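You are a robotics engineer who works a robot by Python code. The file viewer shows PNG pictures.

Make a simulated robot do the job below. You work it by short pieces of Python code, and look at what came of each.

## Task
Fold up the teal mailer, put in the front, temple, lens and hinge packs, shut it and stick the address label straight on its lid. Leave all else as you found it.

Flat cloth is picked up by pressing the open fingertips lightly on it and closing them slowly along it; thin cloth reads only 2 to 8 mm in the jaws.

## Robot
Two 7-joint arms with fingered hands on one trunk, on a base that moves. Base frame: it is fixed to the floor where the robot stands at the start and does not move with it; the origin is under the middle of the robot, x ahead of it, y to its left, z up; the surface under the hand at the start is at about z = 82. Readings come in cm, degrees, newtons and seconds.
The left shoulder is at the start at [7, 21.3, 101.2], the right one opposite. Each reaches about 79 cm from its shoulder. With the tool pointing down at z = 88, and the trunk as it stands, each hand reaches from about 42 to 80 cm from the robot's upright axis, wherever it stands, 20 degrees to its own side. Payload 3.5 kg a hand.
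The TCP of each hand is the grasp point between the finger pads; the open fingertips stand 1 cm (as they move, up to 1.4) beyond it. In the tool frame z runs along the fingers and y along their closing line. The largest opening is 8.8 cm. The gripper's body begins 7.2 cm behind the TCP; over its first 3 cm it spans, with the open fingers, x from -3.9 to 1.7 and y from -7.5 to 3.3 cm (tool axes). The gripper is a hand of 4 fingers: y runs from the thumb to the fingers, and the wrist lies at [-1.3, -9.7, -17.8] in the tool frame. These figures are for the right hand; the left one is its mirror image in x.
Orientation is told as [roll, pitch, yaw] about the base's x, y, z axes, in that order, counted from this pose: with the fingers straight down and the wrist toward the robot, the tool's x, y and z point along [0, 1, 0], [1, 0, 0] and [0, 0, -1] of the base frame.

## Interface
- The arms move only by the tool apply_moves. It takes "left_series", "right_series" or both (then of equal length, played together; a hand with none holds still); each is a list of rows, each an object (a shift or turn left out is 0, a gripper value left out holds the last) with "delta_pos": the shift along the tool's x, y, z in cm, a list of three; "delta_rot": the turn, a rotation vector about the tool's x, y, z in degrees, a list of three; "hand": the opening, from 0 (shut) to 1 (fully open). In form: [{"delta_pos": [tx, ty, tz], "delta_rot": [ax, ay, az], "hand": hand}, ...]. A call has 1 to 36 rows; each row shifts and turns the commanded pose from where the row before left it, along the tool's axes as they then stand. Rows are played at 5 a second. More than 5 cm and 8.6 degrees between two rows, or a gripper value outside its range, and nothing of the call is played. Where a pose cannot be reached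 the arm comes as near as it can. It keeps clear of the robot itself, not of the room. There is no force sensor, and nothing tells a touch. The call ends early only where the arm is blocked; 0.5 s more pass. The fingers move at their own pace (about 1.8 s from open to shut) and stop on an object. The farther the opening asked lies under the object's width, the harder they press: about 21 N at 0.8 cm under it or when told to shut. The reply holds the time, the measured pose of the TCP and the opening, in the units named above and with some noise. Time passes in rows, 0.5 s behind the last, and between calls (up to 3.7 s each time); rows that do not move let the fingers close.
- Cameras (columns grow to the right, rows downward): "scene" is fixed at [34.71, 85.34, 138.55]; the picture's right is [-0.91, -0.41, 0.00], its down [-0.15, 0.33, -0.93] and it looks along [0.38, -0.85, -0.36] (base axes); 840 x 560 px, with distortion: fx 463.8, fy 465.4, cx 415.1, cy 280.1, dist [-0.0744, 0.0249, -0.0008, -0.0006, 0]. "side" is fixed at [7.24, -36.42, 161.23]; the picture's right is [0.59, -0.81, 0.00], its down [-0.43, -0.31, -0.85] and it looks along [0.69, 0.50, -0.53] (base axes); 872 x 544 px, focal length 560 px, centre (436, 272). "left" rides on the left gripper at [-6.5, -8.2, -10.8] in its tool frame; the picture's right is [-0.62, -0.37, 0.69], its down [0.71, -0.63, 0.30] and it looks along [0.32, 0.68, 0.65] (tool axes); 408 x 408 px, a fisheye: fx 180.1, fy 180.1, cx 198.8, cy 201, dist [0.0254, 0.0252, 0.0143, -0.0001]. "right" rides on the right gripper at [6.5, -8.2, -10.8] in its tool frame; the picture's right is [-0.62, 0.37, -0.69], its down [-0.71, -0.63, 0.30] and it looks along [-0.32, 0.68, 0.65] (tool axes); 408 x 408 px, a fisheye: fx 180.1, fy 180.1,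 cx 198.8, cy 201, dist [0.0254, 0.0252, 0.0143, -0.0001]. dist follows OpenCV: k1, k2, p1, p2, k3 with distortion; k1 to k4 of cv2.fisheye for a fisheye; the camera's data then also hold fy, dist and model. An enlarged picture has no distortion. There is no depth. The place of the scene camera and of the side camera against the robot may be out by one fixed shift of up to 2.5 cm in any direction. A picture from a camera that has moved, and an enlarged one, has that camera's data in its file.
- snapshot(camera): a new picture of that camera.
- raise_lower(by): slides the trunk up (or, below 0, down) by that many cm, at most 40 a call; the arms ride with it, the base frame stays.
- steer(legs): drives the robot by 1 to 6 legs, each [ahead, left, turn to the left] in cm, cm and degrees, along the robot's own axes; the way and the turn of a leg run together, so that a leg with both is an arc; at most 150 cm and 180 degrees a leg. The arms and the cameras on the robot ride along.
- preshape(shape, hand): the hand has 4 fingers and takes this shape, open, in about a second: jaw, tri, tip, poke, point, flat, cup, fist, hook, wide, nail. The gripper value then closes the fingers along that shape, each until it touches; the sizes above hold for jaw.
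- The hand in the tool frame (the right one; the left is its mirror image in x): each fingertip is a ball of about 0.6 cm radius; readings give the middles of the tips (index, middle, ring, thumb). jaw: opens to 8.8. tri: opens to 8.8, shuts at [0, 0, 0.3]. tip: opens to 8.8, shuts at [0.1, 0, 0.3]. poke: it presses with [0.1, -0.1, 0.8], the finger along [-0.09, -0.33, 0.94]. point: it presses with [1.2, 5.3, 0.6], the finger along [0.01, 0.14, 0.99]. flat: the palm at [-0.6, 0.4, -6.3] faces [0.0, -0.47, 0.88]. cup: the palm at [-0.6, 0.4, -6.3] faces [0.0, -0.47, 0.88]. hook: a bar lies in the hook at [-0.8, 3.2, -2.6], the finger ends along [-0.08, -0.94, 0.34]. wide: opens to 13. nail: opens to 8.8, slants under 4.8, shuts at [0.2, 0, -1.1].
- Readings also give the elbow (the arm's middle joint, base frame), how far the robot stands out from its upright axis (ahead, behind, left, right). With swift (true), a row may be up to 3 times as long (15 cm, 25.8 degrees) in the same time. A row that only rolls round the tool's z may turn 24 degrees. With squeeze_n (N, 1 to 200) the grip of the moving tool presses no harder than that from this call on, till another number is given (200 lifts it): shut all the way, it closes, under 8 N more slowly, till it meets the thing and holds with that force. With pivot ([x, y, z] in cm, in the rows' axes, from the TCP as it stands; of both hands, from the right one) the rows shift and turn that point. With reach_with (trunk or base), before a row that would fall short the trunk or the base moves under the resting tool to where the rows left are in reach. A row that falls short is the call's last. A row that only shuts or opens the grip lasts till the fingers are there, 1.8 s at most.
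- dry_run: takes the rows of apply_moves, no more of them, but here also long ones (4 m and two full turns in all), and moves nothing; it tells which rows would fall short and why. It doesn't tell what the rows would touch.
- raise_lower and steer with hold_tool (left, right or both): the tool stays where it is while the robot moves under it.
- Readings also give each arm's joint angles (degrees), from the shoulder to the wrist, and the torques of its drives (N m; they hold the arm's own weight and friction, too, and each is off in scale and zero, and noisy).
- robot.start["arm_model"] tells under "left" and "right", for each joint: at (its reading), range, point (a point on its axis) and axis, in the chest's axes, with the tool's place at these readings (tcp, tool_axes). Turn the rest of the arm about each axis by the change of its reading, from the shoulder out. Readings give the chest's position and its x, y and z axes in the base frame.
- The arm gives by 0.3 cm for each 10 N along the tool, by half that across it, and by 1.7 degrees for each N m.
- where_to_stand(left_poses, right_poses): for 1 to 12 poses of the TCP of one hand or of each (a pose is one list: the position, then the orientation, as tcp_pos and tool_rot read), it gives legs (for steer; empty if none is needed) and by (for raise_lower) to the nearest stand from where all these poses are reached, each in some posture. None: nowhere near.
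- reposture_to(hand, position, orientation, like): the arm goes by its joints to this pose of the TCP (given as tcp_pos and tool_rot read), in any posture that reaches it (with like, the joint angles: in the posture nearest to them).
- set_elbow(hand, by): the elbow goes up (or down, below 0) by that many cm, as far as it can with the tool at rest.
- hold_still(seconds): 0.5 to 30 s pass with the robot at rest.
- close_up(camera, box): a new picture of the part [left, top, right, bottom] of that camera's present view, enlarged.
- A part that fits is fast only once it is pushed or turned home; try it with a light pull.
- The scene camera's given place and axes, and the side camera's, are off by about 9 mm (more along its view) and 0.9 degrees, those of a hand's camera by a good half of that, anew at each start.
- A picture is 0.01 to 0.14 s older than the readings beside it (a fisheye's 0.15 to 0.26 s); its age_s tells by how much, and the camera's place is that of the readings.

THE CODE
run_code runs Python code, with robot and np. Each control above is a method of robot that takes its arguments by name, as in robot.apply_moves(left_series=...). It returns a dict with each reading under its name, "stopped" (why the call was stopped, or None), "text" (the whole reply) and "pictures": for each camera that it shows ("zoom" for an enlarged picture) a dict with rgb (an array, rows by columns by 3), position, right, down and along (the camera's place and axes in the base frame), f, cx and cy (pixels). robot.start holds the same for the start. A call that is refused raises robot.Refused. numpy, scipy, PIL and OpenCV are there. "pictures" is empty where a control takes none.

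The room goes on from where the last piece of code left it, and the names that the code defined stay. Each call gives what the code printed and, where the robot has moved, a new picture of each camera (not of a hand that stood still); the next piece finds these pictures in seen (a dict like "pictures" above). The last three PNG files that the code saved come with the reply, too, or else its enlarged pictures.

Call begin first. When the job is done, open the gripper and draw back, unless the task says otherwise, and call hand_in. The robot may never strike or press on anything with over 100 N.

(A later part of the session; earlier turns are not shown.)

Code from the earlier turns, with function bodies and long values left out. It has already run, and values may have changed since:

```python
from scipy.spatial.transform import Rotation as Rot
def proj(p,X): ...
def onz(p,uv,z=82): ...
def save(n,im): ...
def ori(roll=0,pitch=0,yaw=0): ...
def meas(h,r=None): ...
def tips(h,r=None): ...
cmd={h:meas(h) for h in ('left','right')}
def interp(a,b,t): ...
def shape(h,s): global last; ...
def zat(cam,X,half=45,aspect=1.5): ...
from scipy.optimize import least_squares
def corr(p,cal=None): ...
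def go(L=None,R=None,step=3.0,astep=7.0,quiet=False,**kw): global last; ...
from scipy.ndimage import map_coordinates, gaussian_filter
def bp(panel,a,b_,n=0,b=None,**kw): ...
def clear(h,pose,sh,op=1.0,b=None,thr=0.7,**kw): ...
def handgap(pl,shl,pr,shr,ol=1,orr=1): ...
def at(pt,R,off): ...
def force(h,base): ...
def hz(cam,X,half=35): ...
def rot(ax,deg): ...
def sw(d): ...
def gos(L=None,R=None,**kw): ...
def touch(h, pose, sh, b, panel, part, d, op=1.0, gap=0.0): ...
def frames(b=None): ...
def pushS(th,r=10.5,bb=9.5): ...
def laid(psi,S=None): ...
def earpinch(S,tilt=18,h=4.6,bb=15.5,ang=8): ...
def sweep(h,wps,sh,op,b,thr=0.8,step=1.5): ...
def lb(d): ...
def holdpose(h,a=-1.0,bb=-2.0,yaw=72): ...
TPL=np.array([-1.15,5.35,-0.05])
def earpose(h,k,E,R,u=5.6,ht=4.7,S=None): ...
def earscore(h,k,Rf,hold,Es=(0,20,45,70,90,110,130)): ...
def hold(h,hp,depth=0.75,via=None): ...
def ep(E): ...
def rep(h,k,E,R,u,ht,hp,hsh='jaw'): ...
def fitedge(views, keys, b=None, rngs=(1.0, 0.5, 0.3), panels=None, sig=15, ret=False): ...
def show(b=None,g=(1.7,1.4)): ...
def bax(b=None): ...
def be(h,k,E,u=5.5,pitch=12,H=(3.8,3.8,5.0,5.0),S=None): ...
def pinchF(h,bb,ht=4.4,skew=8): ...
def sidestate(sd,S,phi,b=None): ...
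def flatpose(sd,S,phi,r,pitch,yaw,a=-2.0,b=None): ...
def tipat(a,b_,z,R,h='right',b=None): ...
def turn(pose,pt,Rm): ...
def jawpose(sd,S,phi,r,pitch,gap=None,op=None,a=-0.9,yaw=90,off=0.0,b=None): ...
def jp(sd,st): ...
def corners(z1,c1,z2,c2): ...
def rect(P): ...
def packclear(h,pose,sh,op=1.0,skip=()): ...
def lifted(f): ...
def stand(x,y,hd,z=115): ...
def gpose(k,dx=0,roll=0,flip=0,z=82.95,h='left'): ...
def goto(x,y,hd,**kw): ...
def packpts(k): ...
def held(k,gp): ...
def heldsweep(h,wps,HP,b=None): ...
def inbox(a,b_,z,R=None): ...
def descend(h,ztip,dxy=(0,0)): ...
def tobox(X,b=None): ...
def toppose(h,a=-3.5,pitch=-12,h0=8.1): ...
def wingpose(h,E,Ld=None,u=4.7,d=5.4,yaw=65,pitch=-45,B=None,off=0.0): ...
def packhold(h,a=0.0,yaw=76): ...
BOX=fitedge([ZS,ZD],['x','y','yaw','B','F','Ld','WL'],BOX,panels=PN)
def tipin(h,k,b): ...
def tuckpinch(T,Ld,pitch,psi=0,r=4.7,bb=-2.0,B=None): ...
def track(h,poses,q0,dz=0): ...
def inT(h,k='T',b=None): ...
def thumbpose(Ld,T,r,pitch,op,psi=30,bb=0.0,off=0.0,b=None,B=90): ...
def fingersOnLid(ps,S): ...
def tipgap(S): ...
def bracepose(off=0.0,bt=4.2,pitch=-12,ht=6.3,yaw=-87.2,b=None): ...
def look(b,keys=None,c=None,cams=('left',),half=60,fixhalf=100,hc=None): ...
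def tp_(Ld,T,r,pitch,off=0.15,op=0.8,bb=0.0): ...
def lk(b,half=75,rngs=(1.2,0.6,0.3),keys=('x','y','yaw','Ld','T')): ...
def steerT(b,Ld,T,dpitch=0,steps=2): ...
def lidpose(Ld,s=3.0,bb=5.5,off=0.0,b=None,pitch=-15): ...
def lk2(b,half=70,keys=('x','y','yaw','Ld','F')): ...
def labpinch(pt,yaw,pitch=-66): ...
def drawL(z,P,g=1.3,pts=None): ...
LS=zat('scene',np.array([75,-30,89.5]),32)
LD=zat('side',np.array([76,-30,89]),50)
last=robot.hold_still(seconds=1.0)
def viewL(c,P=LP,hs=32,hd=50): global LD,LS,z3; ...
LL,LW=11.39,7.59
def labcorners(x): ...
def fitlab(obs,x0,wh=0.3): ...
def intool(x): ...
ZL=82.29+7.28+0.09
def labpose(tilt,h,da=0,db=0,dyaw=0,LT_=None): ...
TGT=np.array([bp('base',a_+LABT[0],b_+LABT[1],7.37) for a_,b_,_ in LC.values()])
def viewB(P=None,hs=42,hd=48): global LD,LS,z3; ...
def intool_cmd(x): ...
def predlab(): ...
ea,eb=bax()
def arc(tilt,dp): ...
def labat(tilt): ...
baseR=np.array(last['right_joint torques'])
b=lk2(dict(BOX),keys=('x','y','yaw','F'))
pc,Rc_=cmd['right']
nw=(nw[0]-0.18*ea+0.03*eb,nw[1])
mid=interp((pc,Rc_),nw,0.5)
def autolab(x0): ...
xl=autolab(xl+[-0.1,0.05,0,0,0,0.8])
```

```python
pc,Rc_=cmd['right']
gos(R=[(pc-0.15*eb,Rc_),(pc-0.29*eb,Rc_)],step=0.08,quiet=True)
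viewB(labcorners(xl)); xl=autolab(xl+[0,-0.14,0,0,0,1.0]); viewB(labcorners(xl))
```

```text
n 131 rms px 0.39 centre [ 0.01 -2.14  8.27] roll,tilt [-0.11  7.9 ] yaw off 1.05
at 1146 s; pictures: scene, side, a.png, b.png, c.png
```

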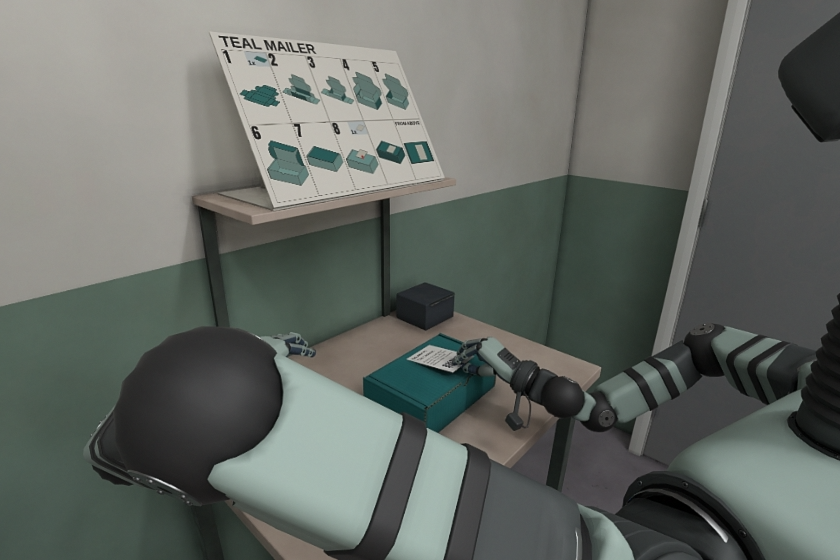

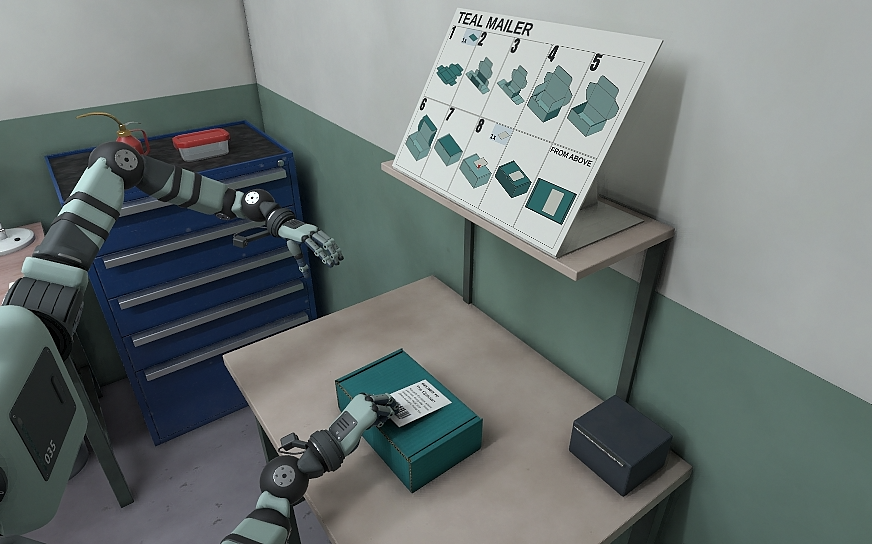

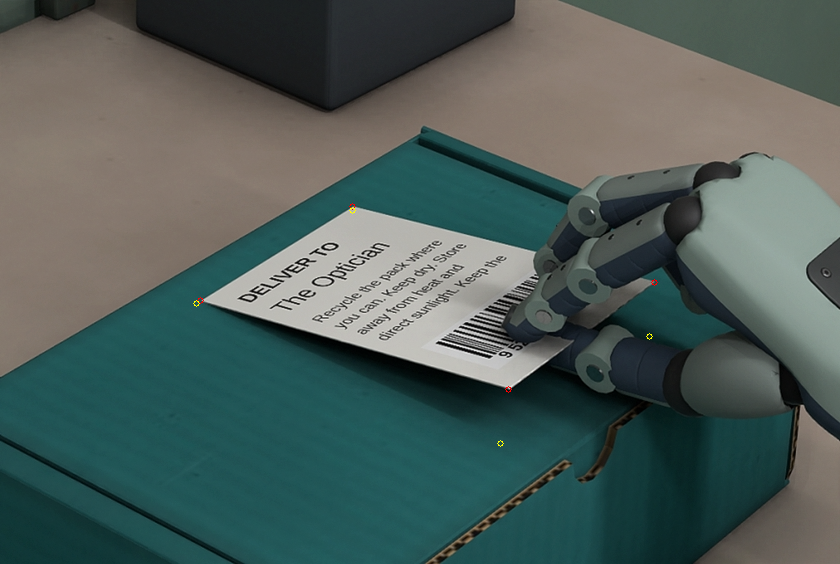

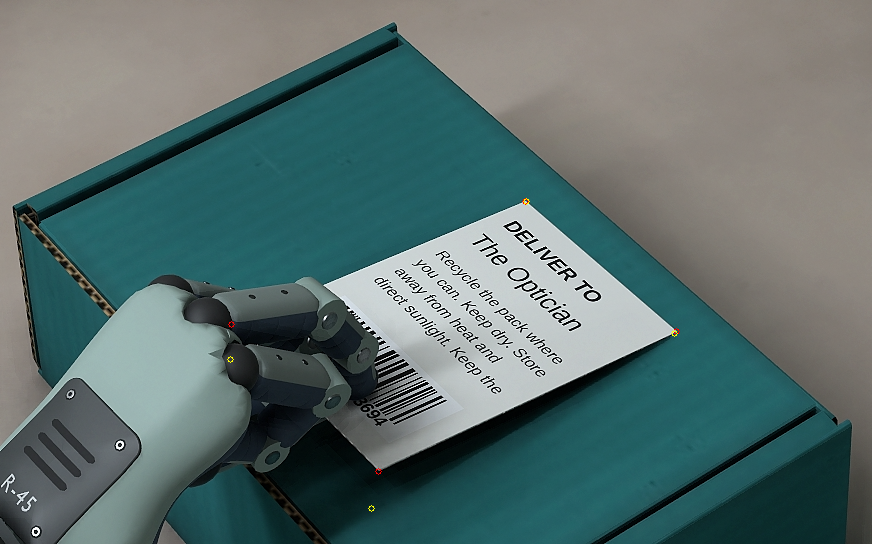

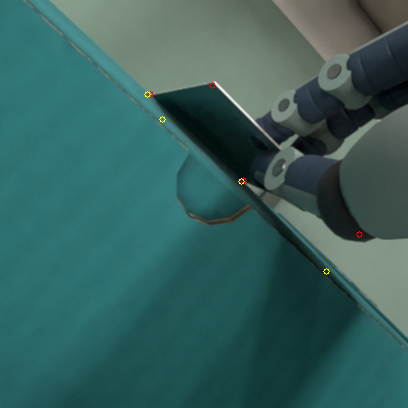

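```python
pc,Rc_=cmd['right']
gos(R=[(pc+0.13*eb,Rc_)],step=0.07,quiet=True)
viewB(labcorners(xl)); xl=autolab(xl+[0,0.06,0,0,0,-0.8])
shape('left','point'); print(last['left_fingertips'])
def presspose(a,bb,h,pitch=-12,yaw=-80):
    p=bp('base',a,bb); p[2]=ZL+0.1+0.62+h
    return at(p,ori(0,pitch,BOX['yaw']+yaw),TPL)
pn=presspose(4.7,-2.05,0.15+2.0)
print(handgap(presspose(4.7,-2.05,0),'point',meas('right'),'jaw',1,0.0),clear('left',presspose(4.7,-2.05,0),'point',b=BOX,thr=1.5))
gos(L=[(pn[0]+[0,6,6],pn[1]),pn],step=2.5); print(tobox(tips('left')[0]))
viewB(labcorners(xl)); xl=autolab(xl)
```

```text
n 130 rms px 0.47 centre [ 0.04 -2.13  8.26] roll,tilt [-0.1   7.82] yaw off 0.95
left point [[-1.07, 5.13, 0.2], [0.81, -0.62, -4.28], [2.07, -0.91, -4.65], [-1.57, 2.65, -2.26]] None
[[-1.07, 5.13, 0.2], [0.81, -0.62, -4.28], [2.07, -0.91, -4.65], [-1.57, 2.65, -2.26]]
(7.1, 'thumb', 'index') {'index-Ld': 0.2}
left pos [61.42  0.21 91.42] rpy [ -0.2 -12.1 -78.2] err [-0.2  -0.02  0.05] [-0.14  0.17  0.05] w 0.0 q [116  10  10  57 -35 -29 -38]
[ 4.51 -1.72  9.95]
n 59 rms px 0.11 centre [-0.13 -2.29  8.49] roll,tilt [-0.09  7.79] yaw off 2.04
at 1151 s; pictures: scene, left, side, a.png, b.png, c.png
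```

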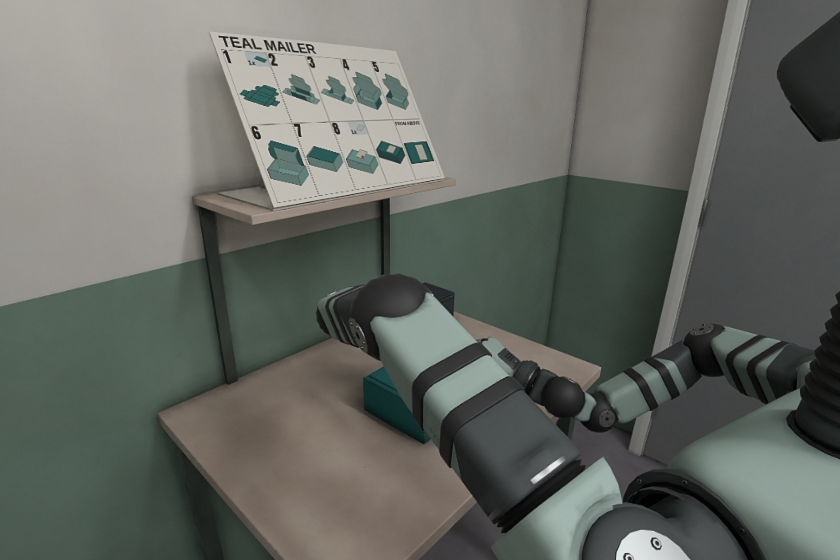

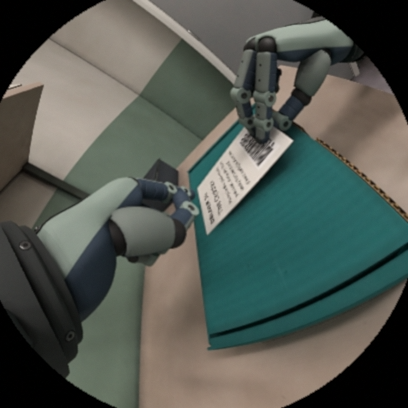

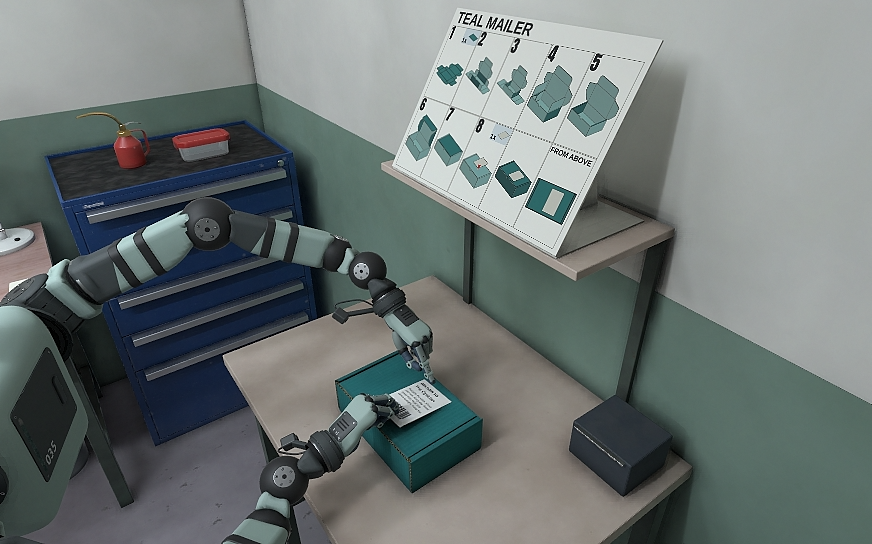

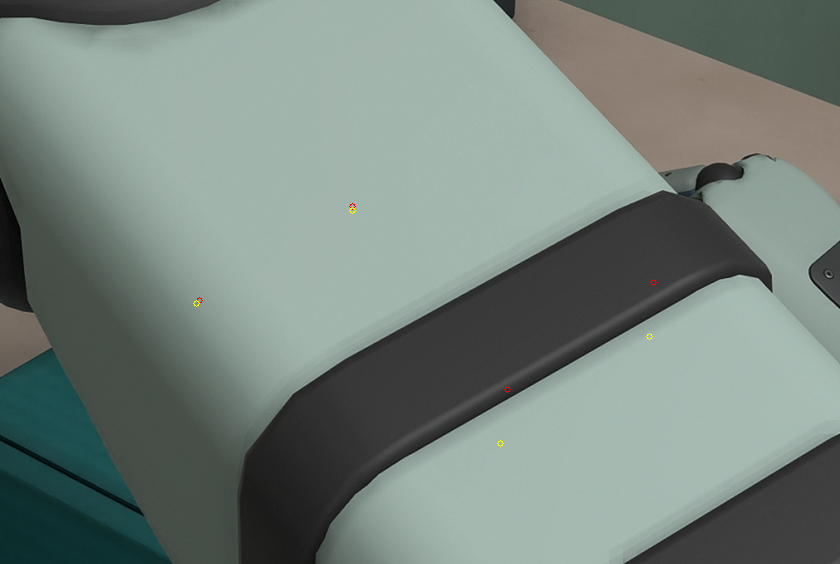

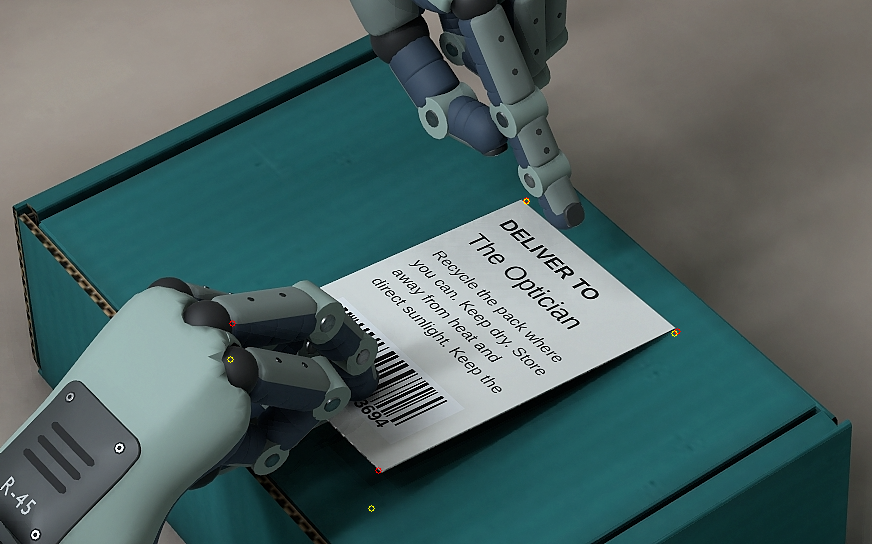

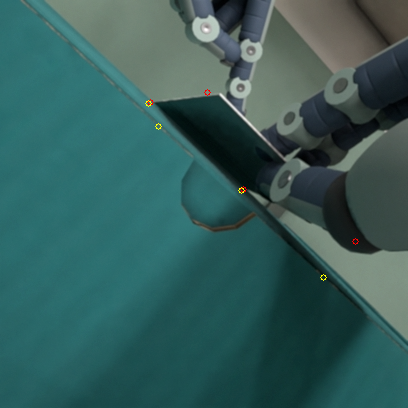

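```python
def lab4(v):
    Rl=Rot.from_euler('xyz',[0,v[3],BOX['yaw']+v[2]],degrees=True).as_matrix(); f_=bp('base',v[0],v[1],v[4] if len(v)>4 else 7.47)
    return np.r_[f_-Rl[:,0]*LL/2,0,v[3],BOX['yaw']+v[2]]
def autolab4(v,views,fixtilt=False,rngs=(10,4)):
    v=np.array(v,float)
    for rng in rngs:
        obs=[]; x=lab4(v); C=labcorners(x)
        for z in views:
            q=corr(z); rgb=z['rgb'].astype(float); red=rgb[...,0]
            for i in range(4):
                for t in np.linspace(0.06,0.94,23):
                    X=C[i]+(C[(i+1)%4]-C[i])*t; u=proj(q,X); tg=proj(q,C[(i+1)%4])-proj(q,C[i]); tg/=np.linalg.norm(tg); n=np.array([-tg[1],tg[0]])
                    if n@(u-proj(q,x[:3]))<0: n=-n
                    ss=np.linspace(-rng-3,rng+3,61); uv=u+ss[:,None]*n
                    r=map_coordinates(red,[uv[:,1],uv[:,0]],order=1); g=map_coordinates(rgb[...,1],[uv[:,1],uv[:,0]],order=1)
                    if r[:6].min()<90 or r[-6:].max()>40 or (g[-6:]<r[-6:]*1.8).any(): continue
                    th=(r[:6].mean()+r[-6:].mean())/2; j=np.where((r[:-1]>=th)&(r[1:]<th))[0]
                    if len(j)!=1: continue
                    j=j[0]; s=ss[j]+(ss[1]-ss[0])*(r[j]-th)/(r[j]-r[j+1]); obs.append((q,i,t,n,u+n*s))
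        t0=v[3]
        def f(v_):
            C_=labcorners(lab4(v_)); return np.array([(proj(q,C_[i]+(C_[(i+1)%4]-C_[i])*t)-u)@n for q,i,t,n,u in obs]+[(v_[3]-t0)*(50 if fixtilt else 0.2)])
        v=least_squares(f,v,loss='soft_l1').x
    print('n',len(obs),'rms px %.2f'%np.sqrt((f(v)**2).mean()),'far edge a,b',np.round(v[:2],2),'yaw off %.2f tilt %.2f'%(v[2],v[3]),'centre',np.round(tobox(lab4(v)[:3]),2))
    return v
v4=autolab4([5.65,-2.0,1.5,7.9],[LD])
pc,Rc_=cmd['right']; sh=np.radians(v4[2])*10*0.8
baseL=np.array(last['left_joint torques'])
corrL=bp('base',4.6,v4[1])-tips('left')[0]; corrL[2]=0
gos(R=[(pc+sh*eb,Rc_)],L=[(cmd['left'][0]+corrL+[0,0,-1.5],None)],step=0.3,quiet=True)
gos(L=[(cmd['left'][0]+[0,0,-0.6],None)],step=0.15); print(tobox(tips('left')[0]),force('left',baseL),last['left_fingertips'][0])
def viewC():
    global LD,ZLc
    LD=zat('side',bp('base',0,-2,9),48); ZLc=hz('left',bp('base',0,-2,8),60)
def saveC(v): save('a.png',drawL(ZLc,labcorners(lab4(v)),1.15)); save('b.png',drawL(LD,labcorners(lab4(v)),1.15,pts=TGT))
viewC(); v4=autolab4([v4[0],v4[1],0.3,v4[3]],[LD]); saveC(v4)
```

```text
n 57 rms px 0.18 far edge a,b [ 5.67 -1.88] yaw off 1.95 tilt 7.63 centre [ 0.03 -2.08  8.23]
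left pos [61.58  0.02 89.29] rpy [ -0.2 -12.2 -78.1] err [-0.14 -0.05  0.02] [-0.24  0.15  0.15] w 0.0 q [113   9  10  56 -35 -28 -39]
[ 4.68 -2.12  8.02] [-0.28  0.84  2.12] [-1.11, 5.19, 0.08]
n 48 rms px 0.22 far edge a,b [ 5.62 -1.72] yaw off 1.49 tilt 7.52 centre [-0.02 -1.86  8.22]
at 1154 s; pictures: scene, left, side, a.png, b.png
```

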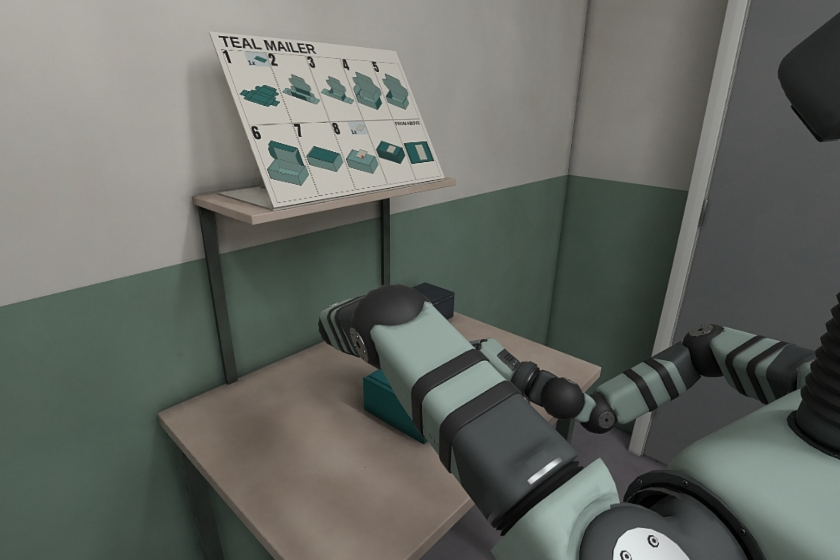

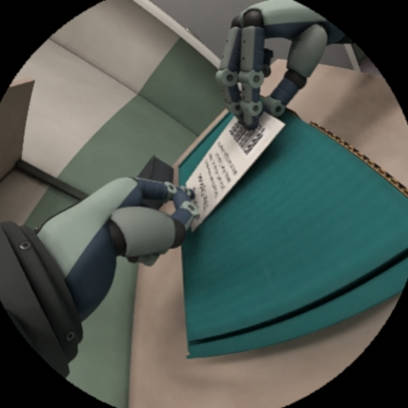

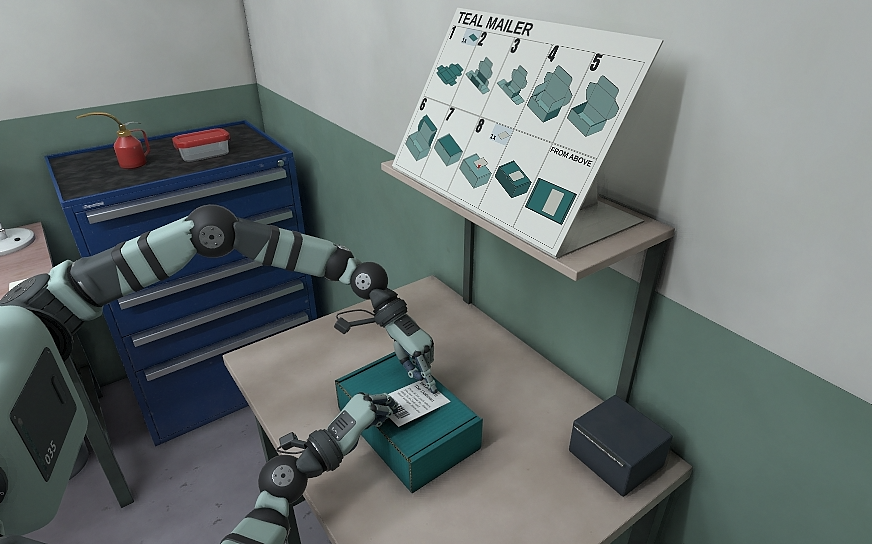

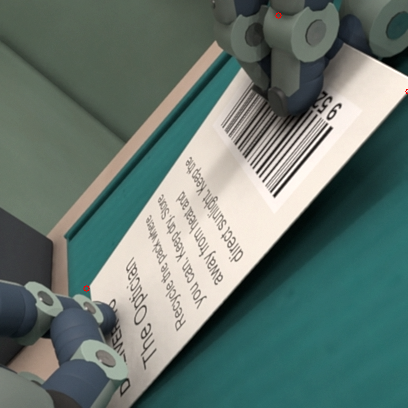

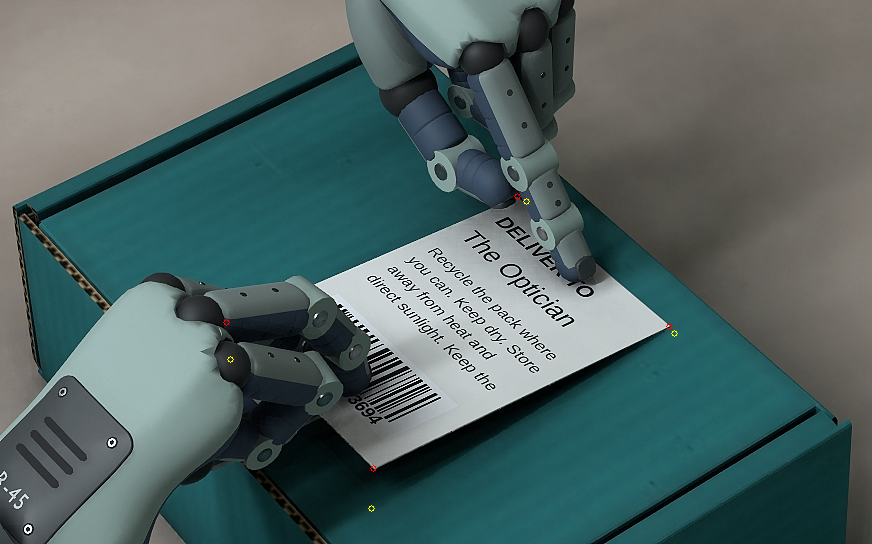

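```python
pl,Rl=cmd['left']
gos(L=[(pl+[0,0,-0.08],Rl),(pl+[0,0,-0.08]-0.24*eb,Rl)],step=0.08); print(tobox(tips('left')[0]),force('left',baseL),last['left_fingertips'][0])
viewC(); v4=autolab4([v4[0],v4[1]-0.15,0.6,v4[3]],[LD]); saveC(v4)
```

```text
left pos [61.74 -0.38 89.23] rpy [ -0.3 -12.2 -78.2] err [ 0.02 -0.21  0.04] [-0.26  0.25  0.03] w 0.0 q [113   9  10  54 -35 -28 -39]
[ 4.75 -2.6   8.05] [ 1.04 -1.6  -0.96] [-1.19, 5.27, 0.01]
n 44 rms px 0.22 far edge a,b [ 5.63 -1.71] yaw off 1.73 tilt 7.45 centre [-0.01 -1.88  8.21]
at 1156 s; pictures: scene, left, side, a.png, b.png
```

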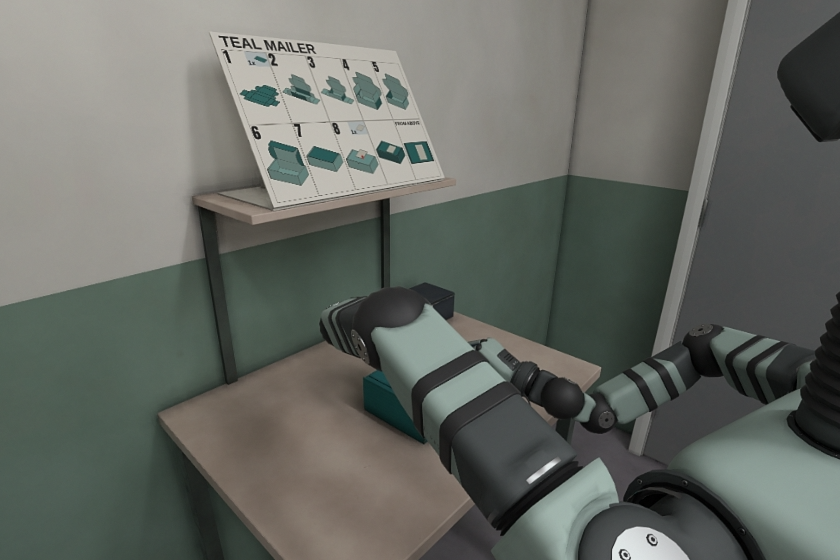

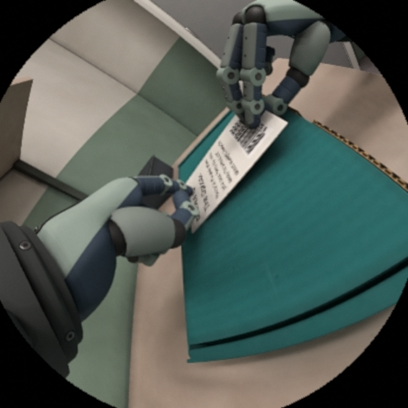

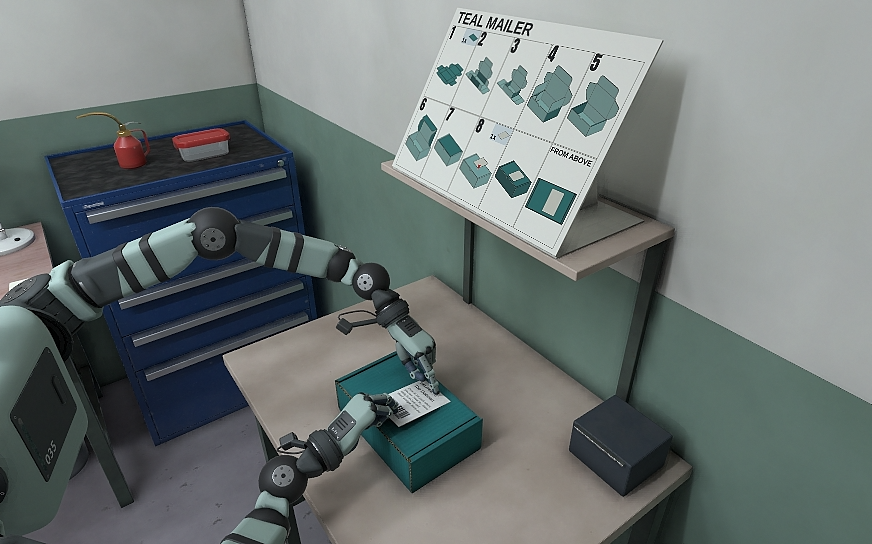

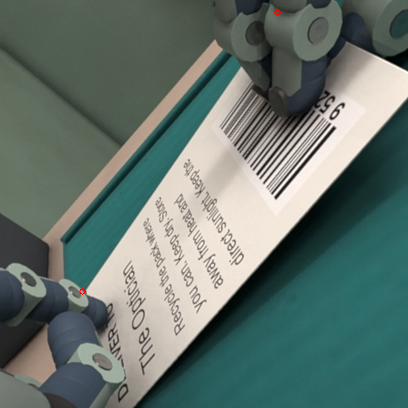

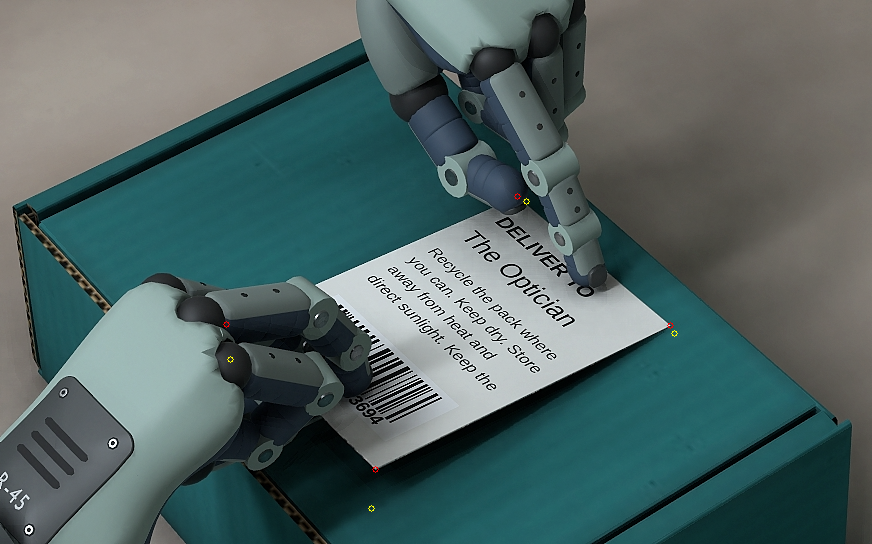

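```python
pl,Rl=cmd['left']
gos(L=[(pl+[0,0,-0.15],Rl)],step=0.08,quiet=True); print(tobox(tips('left')[0]),force('left',baseL),last['left_fingertips'][0])
pc,Rc_=cmd['right']
gos(R=[(pc+0.26*eb,Rc_)],step=0.07)
viewC(); v4=autolab4([v4[0],v4[1],0.5,v4[3]],[LD]); saveC(v4)
```

```text
[ 4.74 -2.42  7.92] [ 0.45 -1.18  0.43] [-1.19, 5.27, 0.01]
right pos [52.09 -5.03 91.33] rpy [ -0.3 -61.2   4.2] err [-0.04 -0.12  0.02] [-0.05 -0.23 -0.29] w 0.02 q [  76   28   66  100  -55   38 -120]
n 46 rms px 0.24 far edge a,b [ 5.71 -1.67] yaw off 0.12 tilt 7.74 centre [ 0.07 -1.68  8.24]
at 1158 s; pictures: scene, side, a.png, b.png
```

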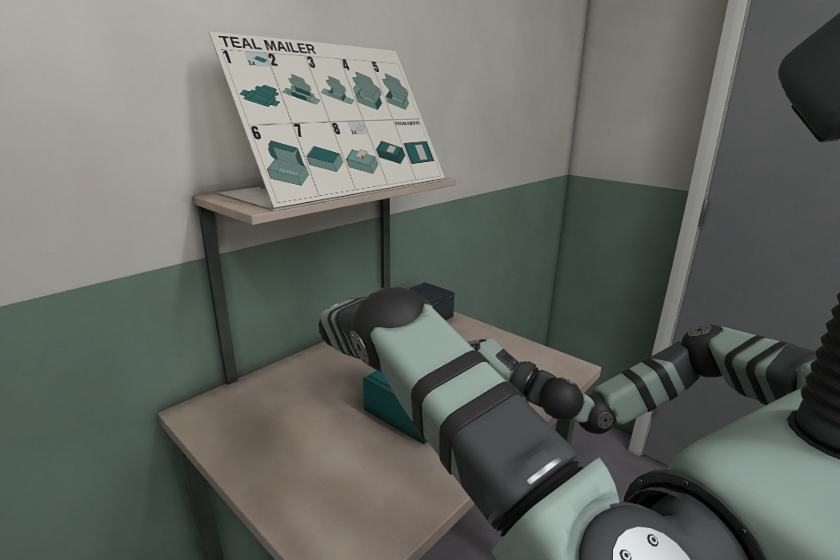

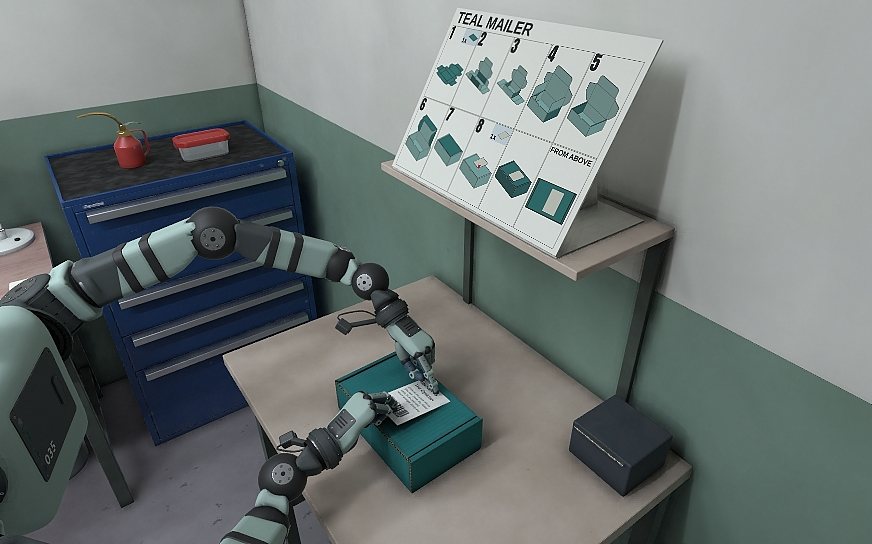

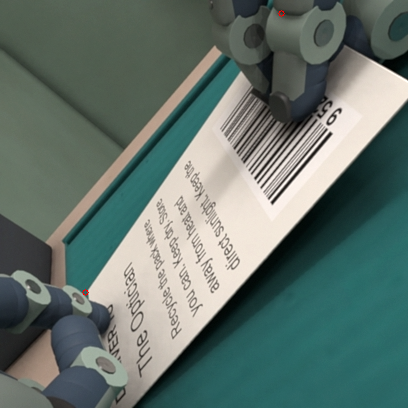

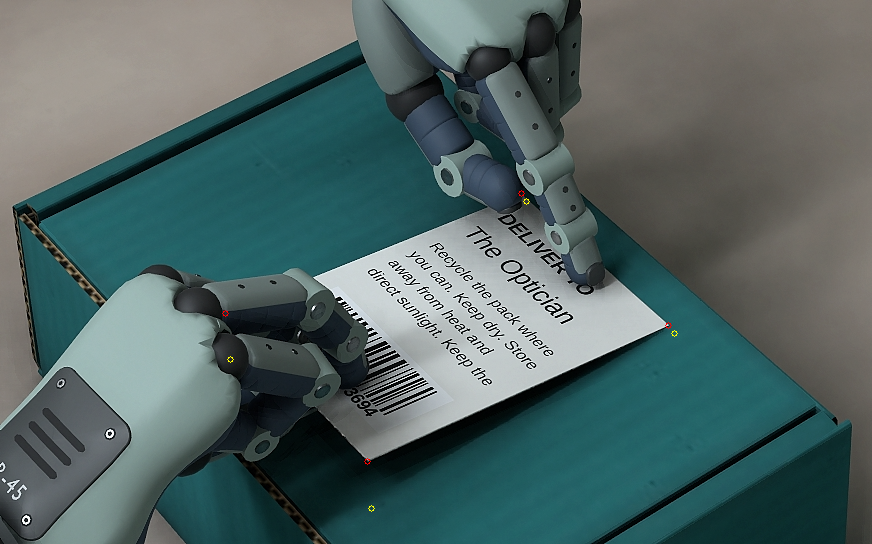

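```python
pl,Rl=cmd['left']
gos(L=[(pl+[0,0,-0.12],Rl)],step=0.08,quiet=True); print(tobox(tips('left')[0]),force('left',baseL),last['left_fingertips'][0])
pc,Rc_=cmd['right']
go(R=[(pc+[0,0,0.25],Rc_),(pc+[0,0,0.45]+0.15*ea,Rc_,0.13)],quiet=True); print(last['right_fingertips'],[np.round(tobox(t),2).tolist() for t in tips('right')])
viewC(); v4=autolab4(v4,[LD]); saveC(v4)
```

```text
[ 4.88 -2.42  7.83] [0.26 0.7  2.42] [-0.96, 5.27, -0.02]
[[0.69, 1.22, 0.28], [-0.62, 1.19, 0.36], [-2.03, -0.59, -4.88], [-0.04, -1.52, 0.29]] [[-3.74, -0.78, 10.35], [-3.63, -2.09, 10.29], [-9.01, -3.74, 11.27], [-5.02, -1.58, 7.95]]
n 43 rms px 0.25 far edge a,b [ 5.69 -1.66] yaw off 0.13 tilt 7.16 centre [ 0.04 -1.68  8.18]
at 1160 s; pictures: scene, right, side, a.png, b.png
```

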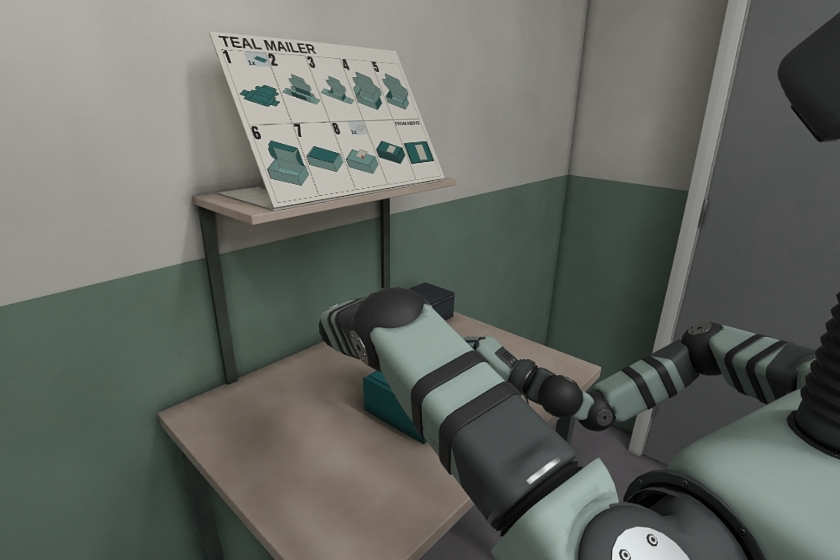

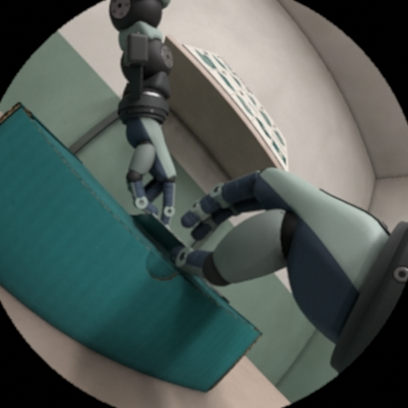

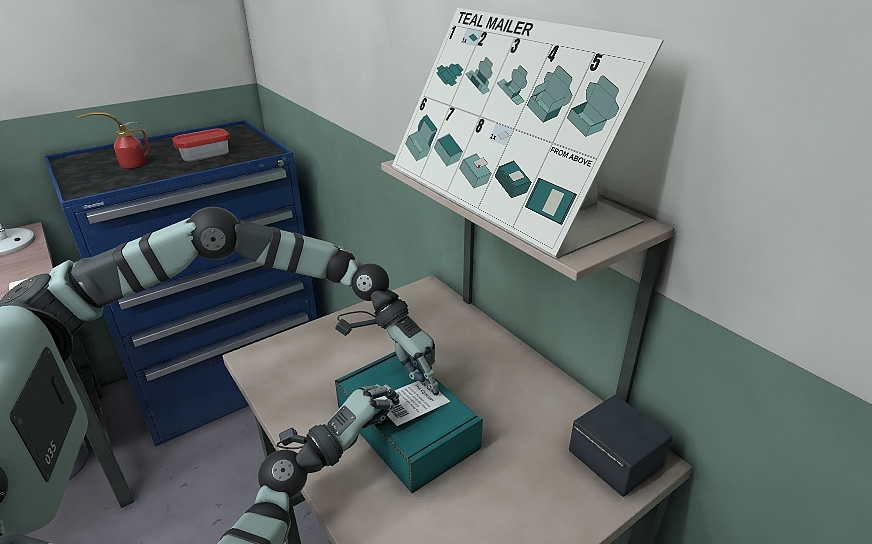

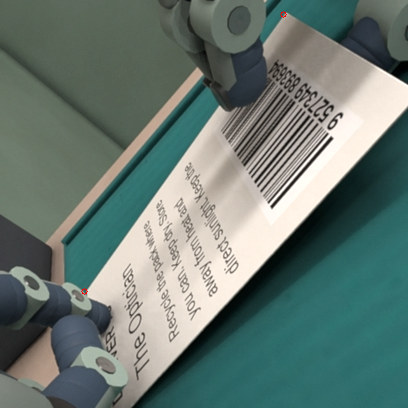

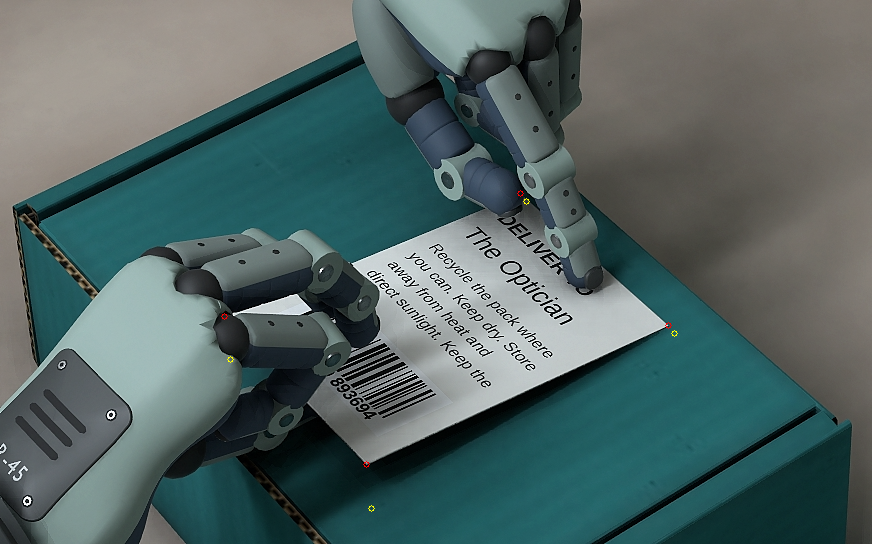

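```python
pc,Rc_=cmd['right']
gos(R=[(pc+[0,0,0.12]-0.3*ea,Rc_),(pc+[0,0,0.12]-1.7*ea,Rc_)],step=0.15,quiet=True)
gos(R=[(pc+[0,0,0.6]-5*ea,Rc_)],step=0.8)
viewC(); v4=autolab4([v4[0],v4[1],v4[2],0.0],[LD]); saveC(v4)
```

```text
right pos [47.17 -5.11 92.41] rpy [ -0.2 -61.1   4.3] err [-0.12 -0.06  0.05] [-0.01 -0.12 -0.1 ] w 1.17 q [  76   34   64  113  -63   40 -132]
n 73 rms px 0.29 far edge a,b [ 5.71 -1.58] yaw off 0.12 tilt -0.80 centre [ 0.01 -1.59  7.39]
at 1165 s; pictures: scene, right, left, side, a.png, b.png
```

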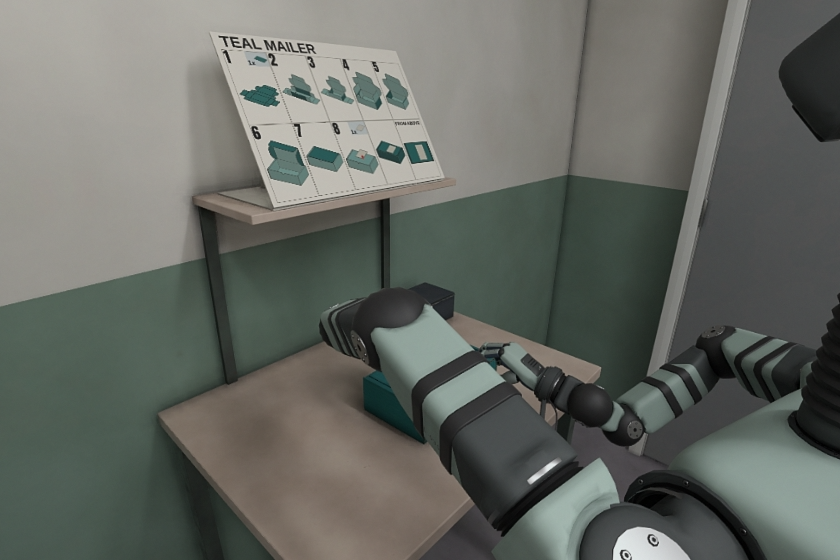

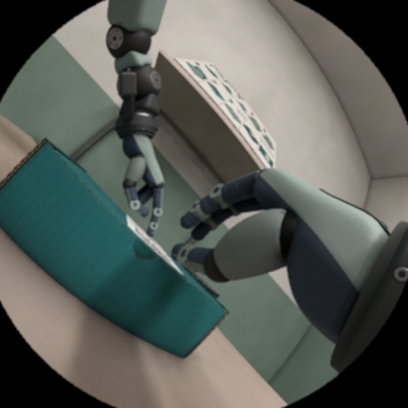

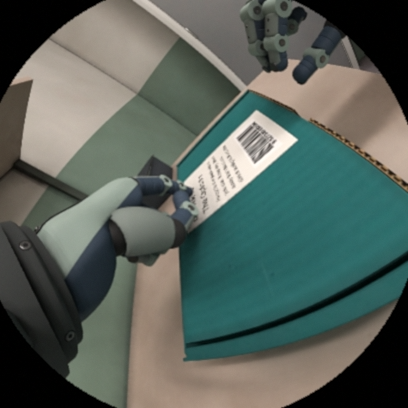

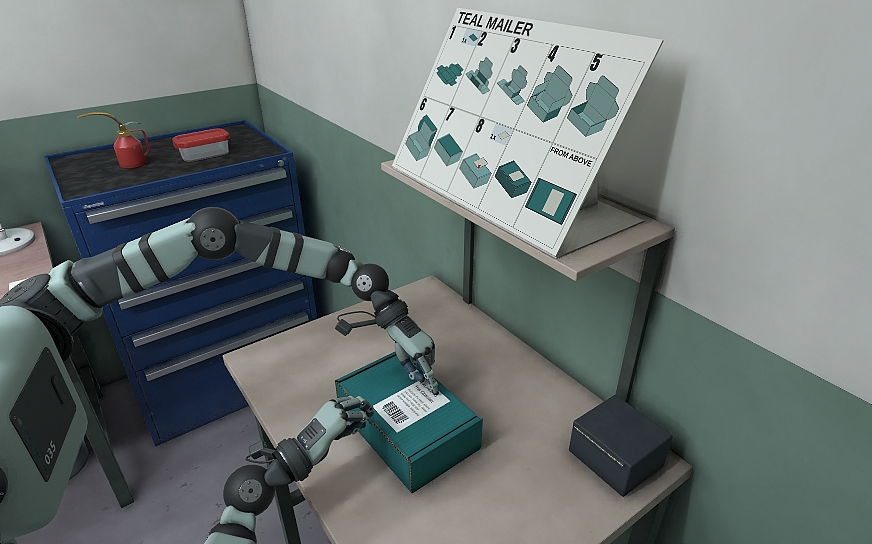

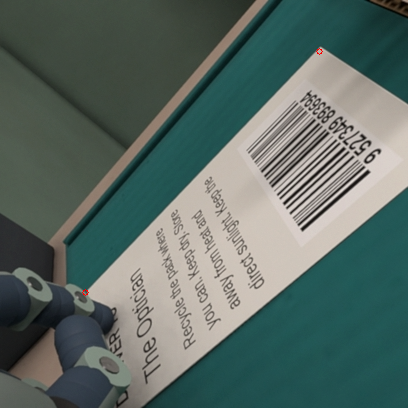

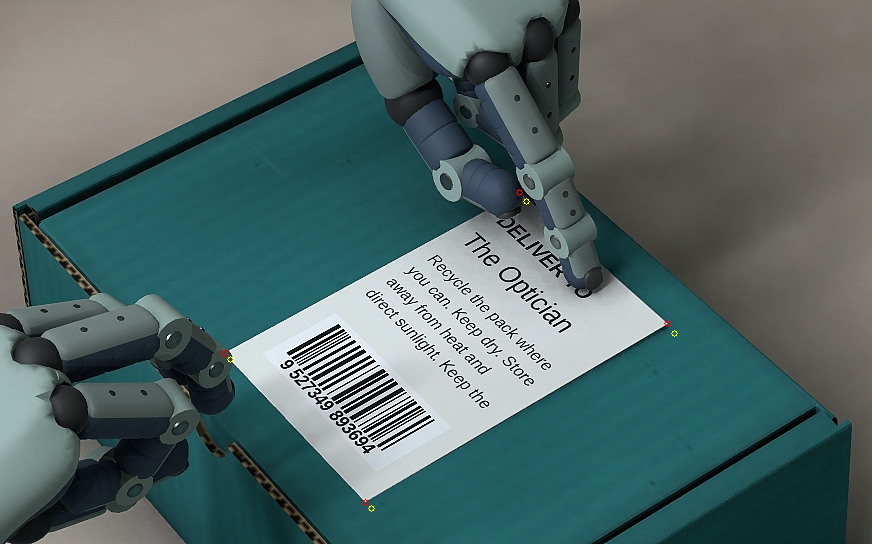

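```python
pc,Rc_=cmd['right']
gos(R=[(pc+[-3,-6,5],Rc_)],step=2,quiet=True)
pl,Rl=cmd['left']
gos(L=[(pl+[0,0,-0.45],Rl)],step=0.1); print(tobox(tips('left')[0]),force('left',baseL),last['left_fingertips'][0])
last=robot.hold_still(seconds=1.5)
viewC(); v4=autolab4(v4,[LD]); saveC(v4)
```

```text
left pos [61.59 -0.26 88.97] rpy [ -0.  -12.6 -78.3] err [-0.13 -0.09  0.5 ] [-0.59 -0.12 -0.01] w 0.01 q [112   9  10  54 -35 -28 -39]
[ 4.65 -2.53  7.84] [-0.44  1.33  6.5 ] [-1.15, 5.34, 0.01]
n 73 rms px 0.23 far edge a,b [ 5.67 -1.63] yaw off 0.11 tilt -2.06 centre [-0.02 -1.64  7.27]
at 1169 s; pictures: scene, right, side, a.png, b.png
```

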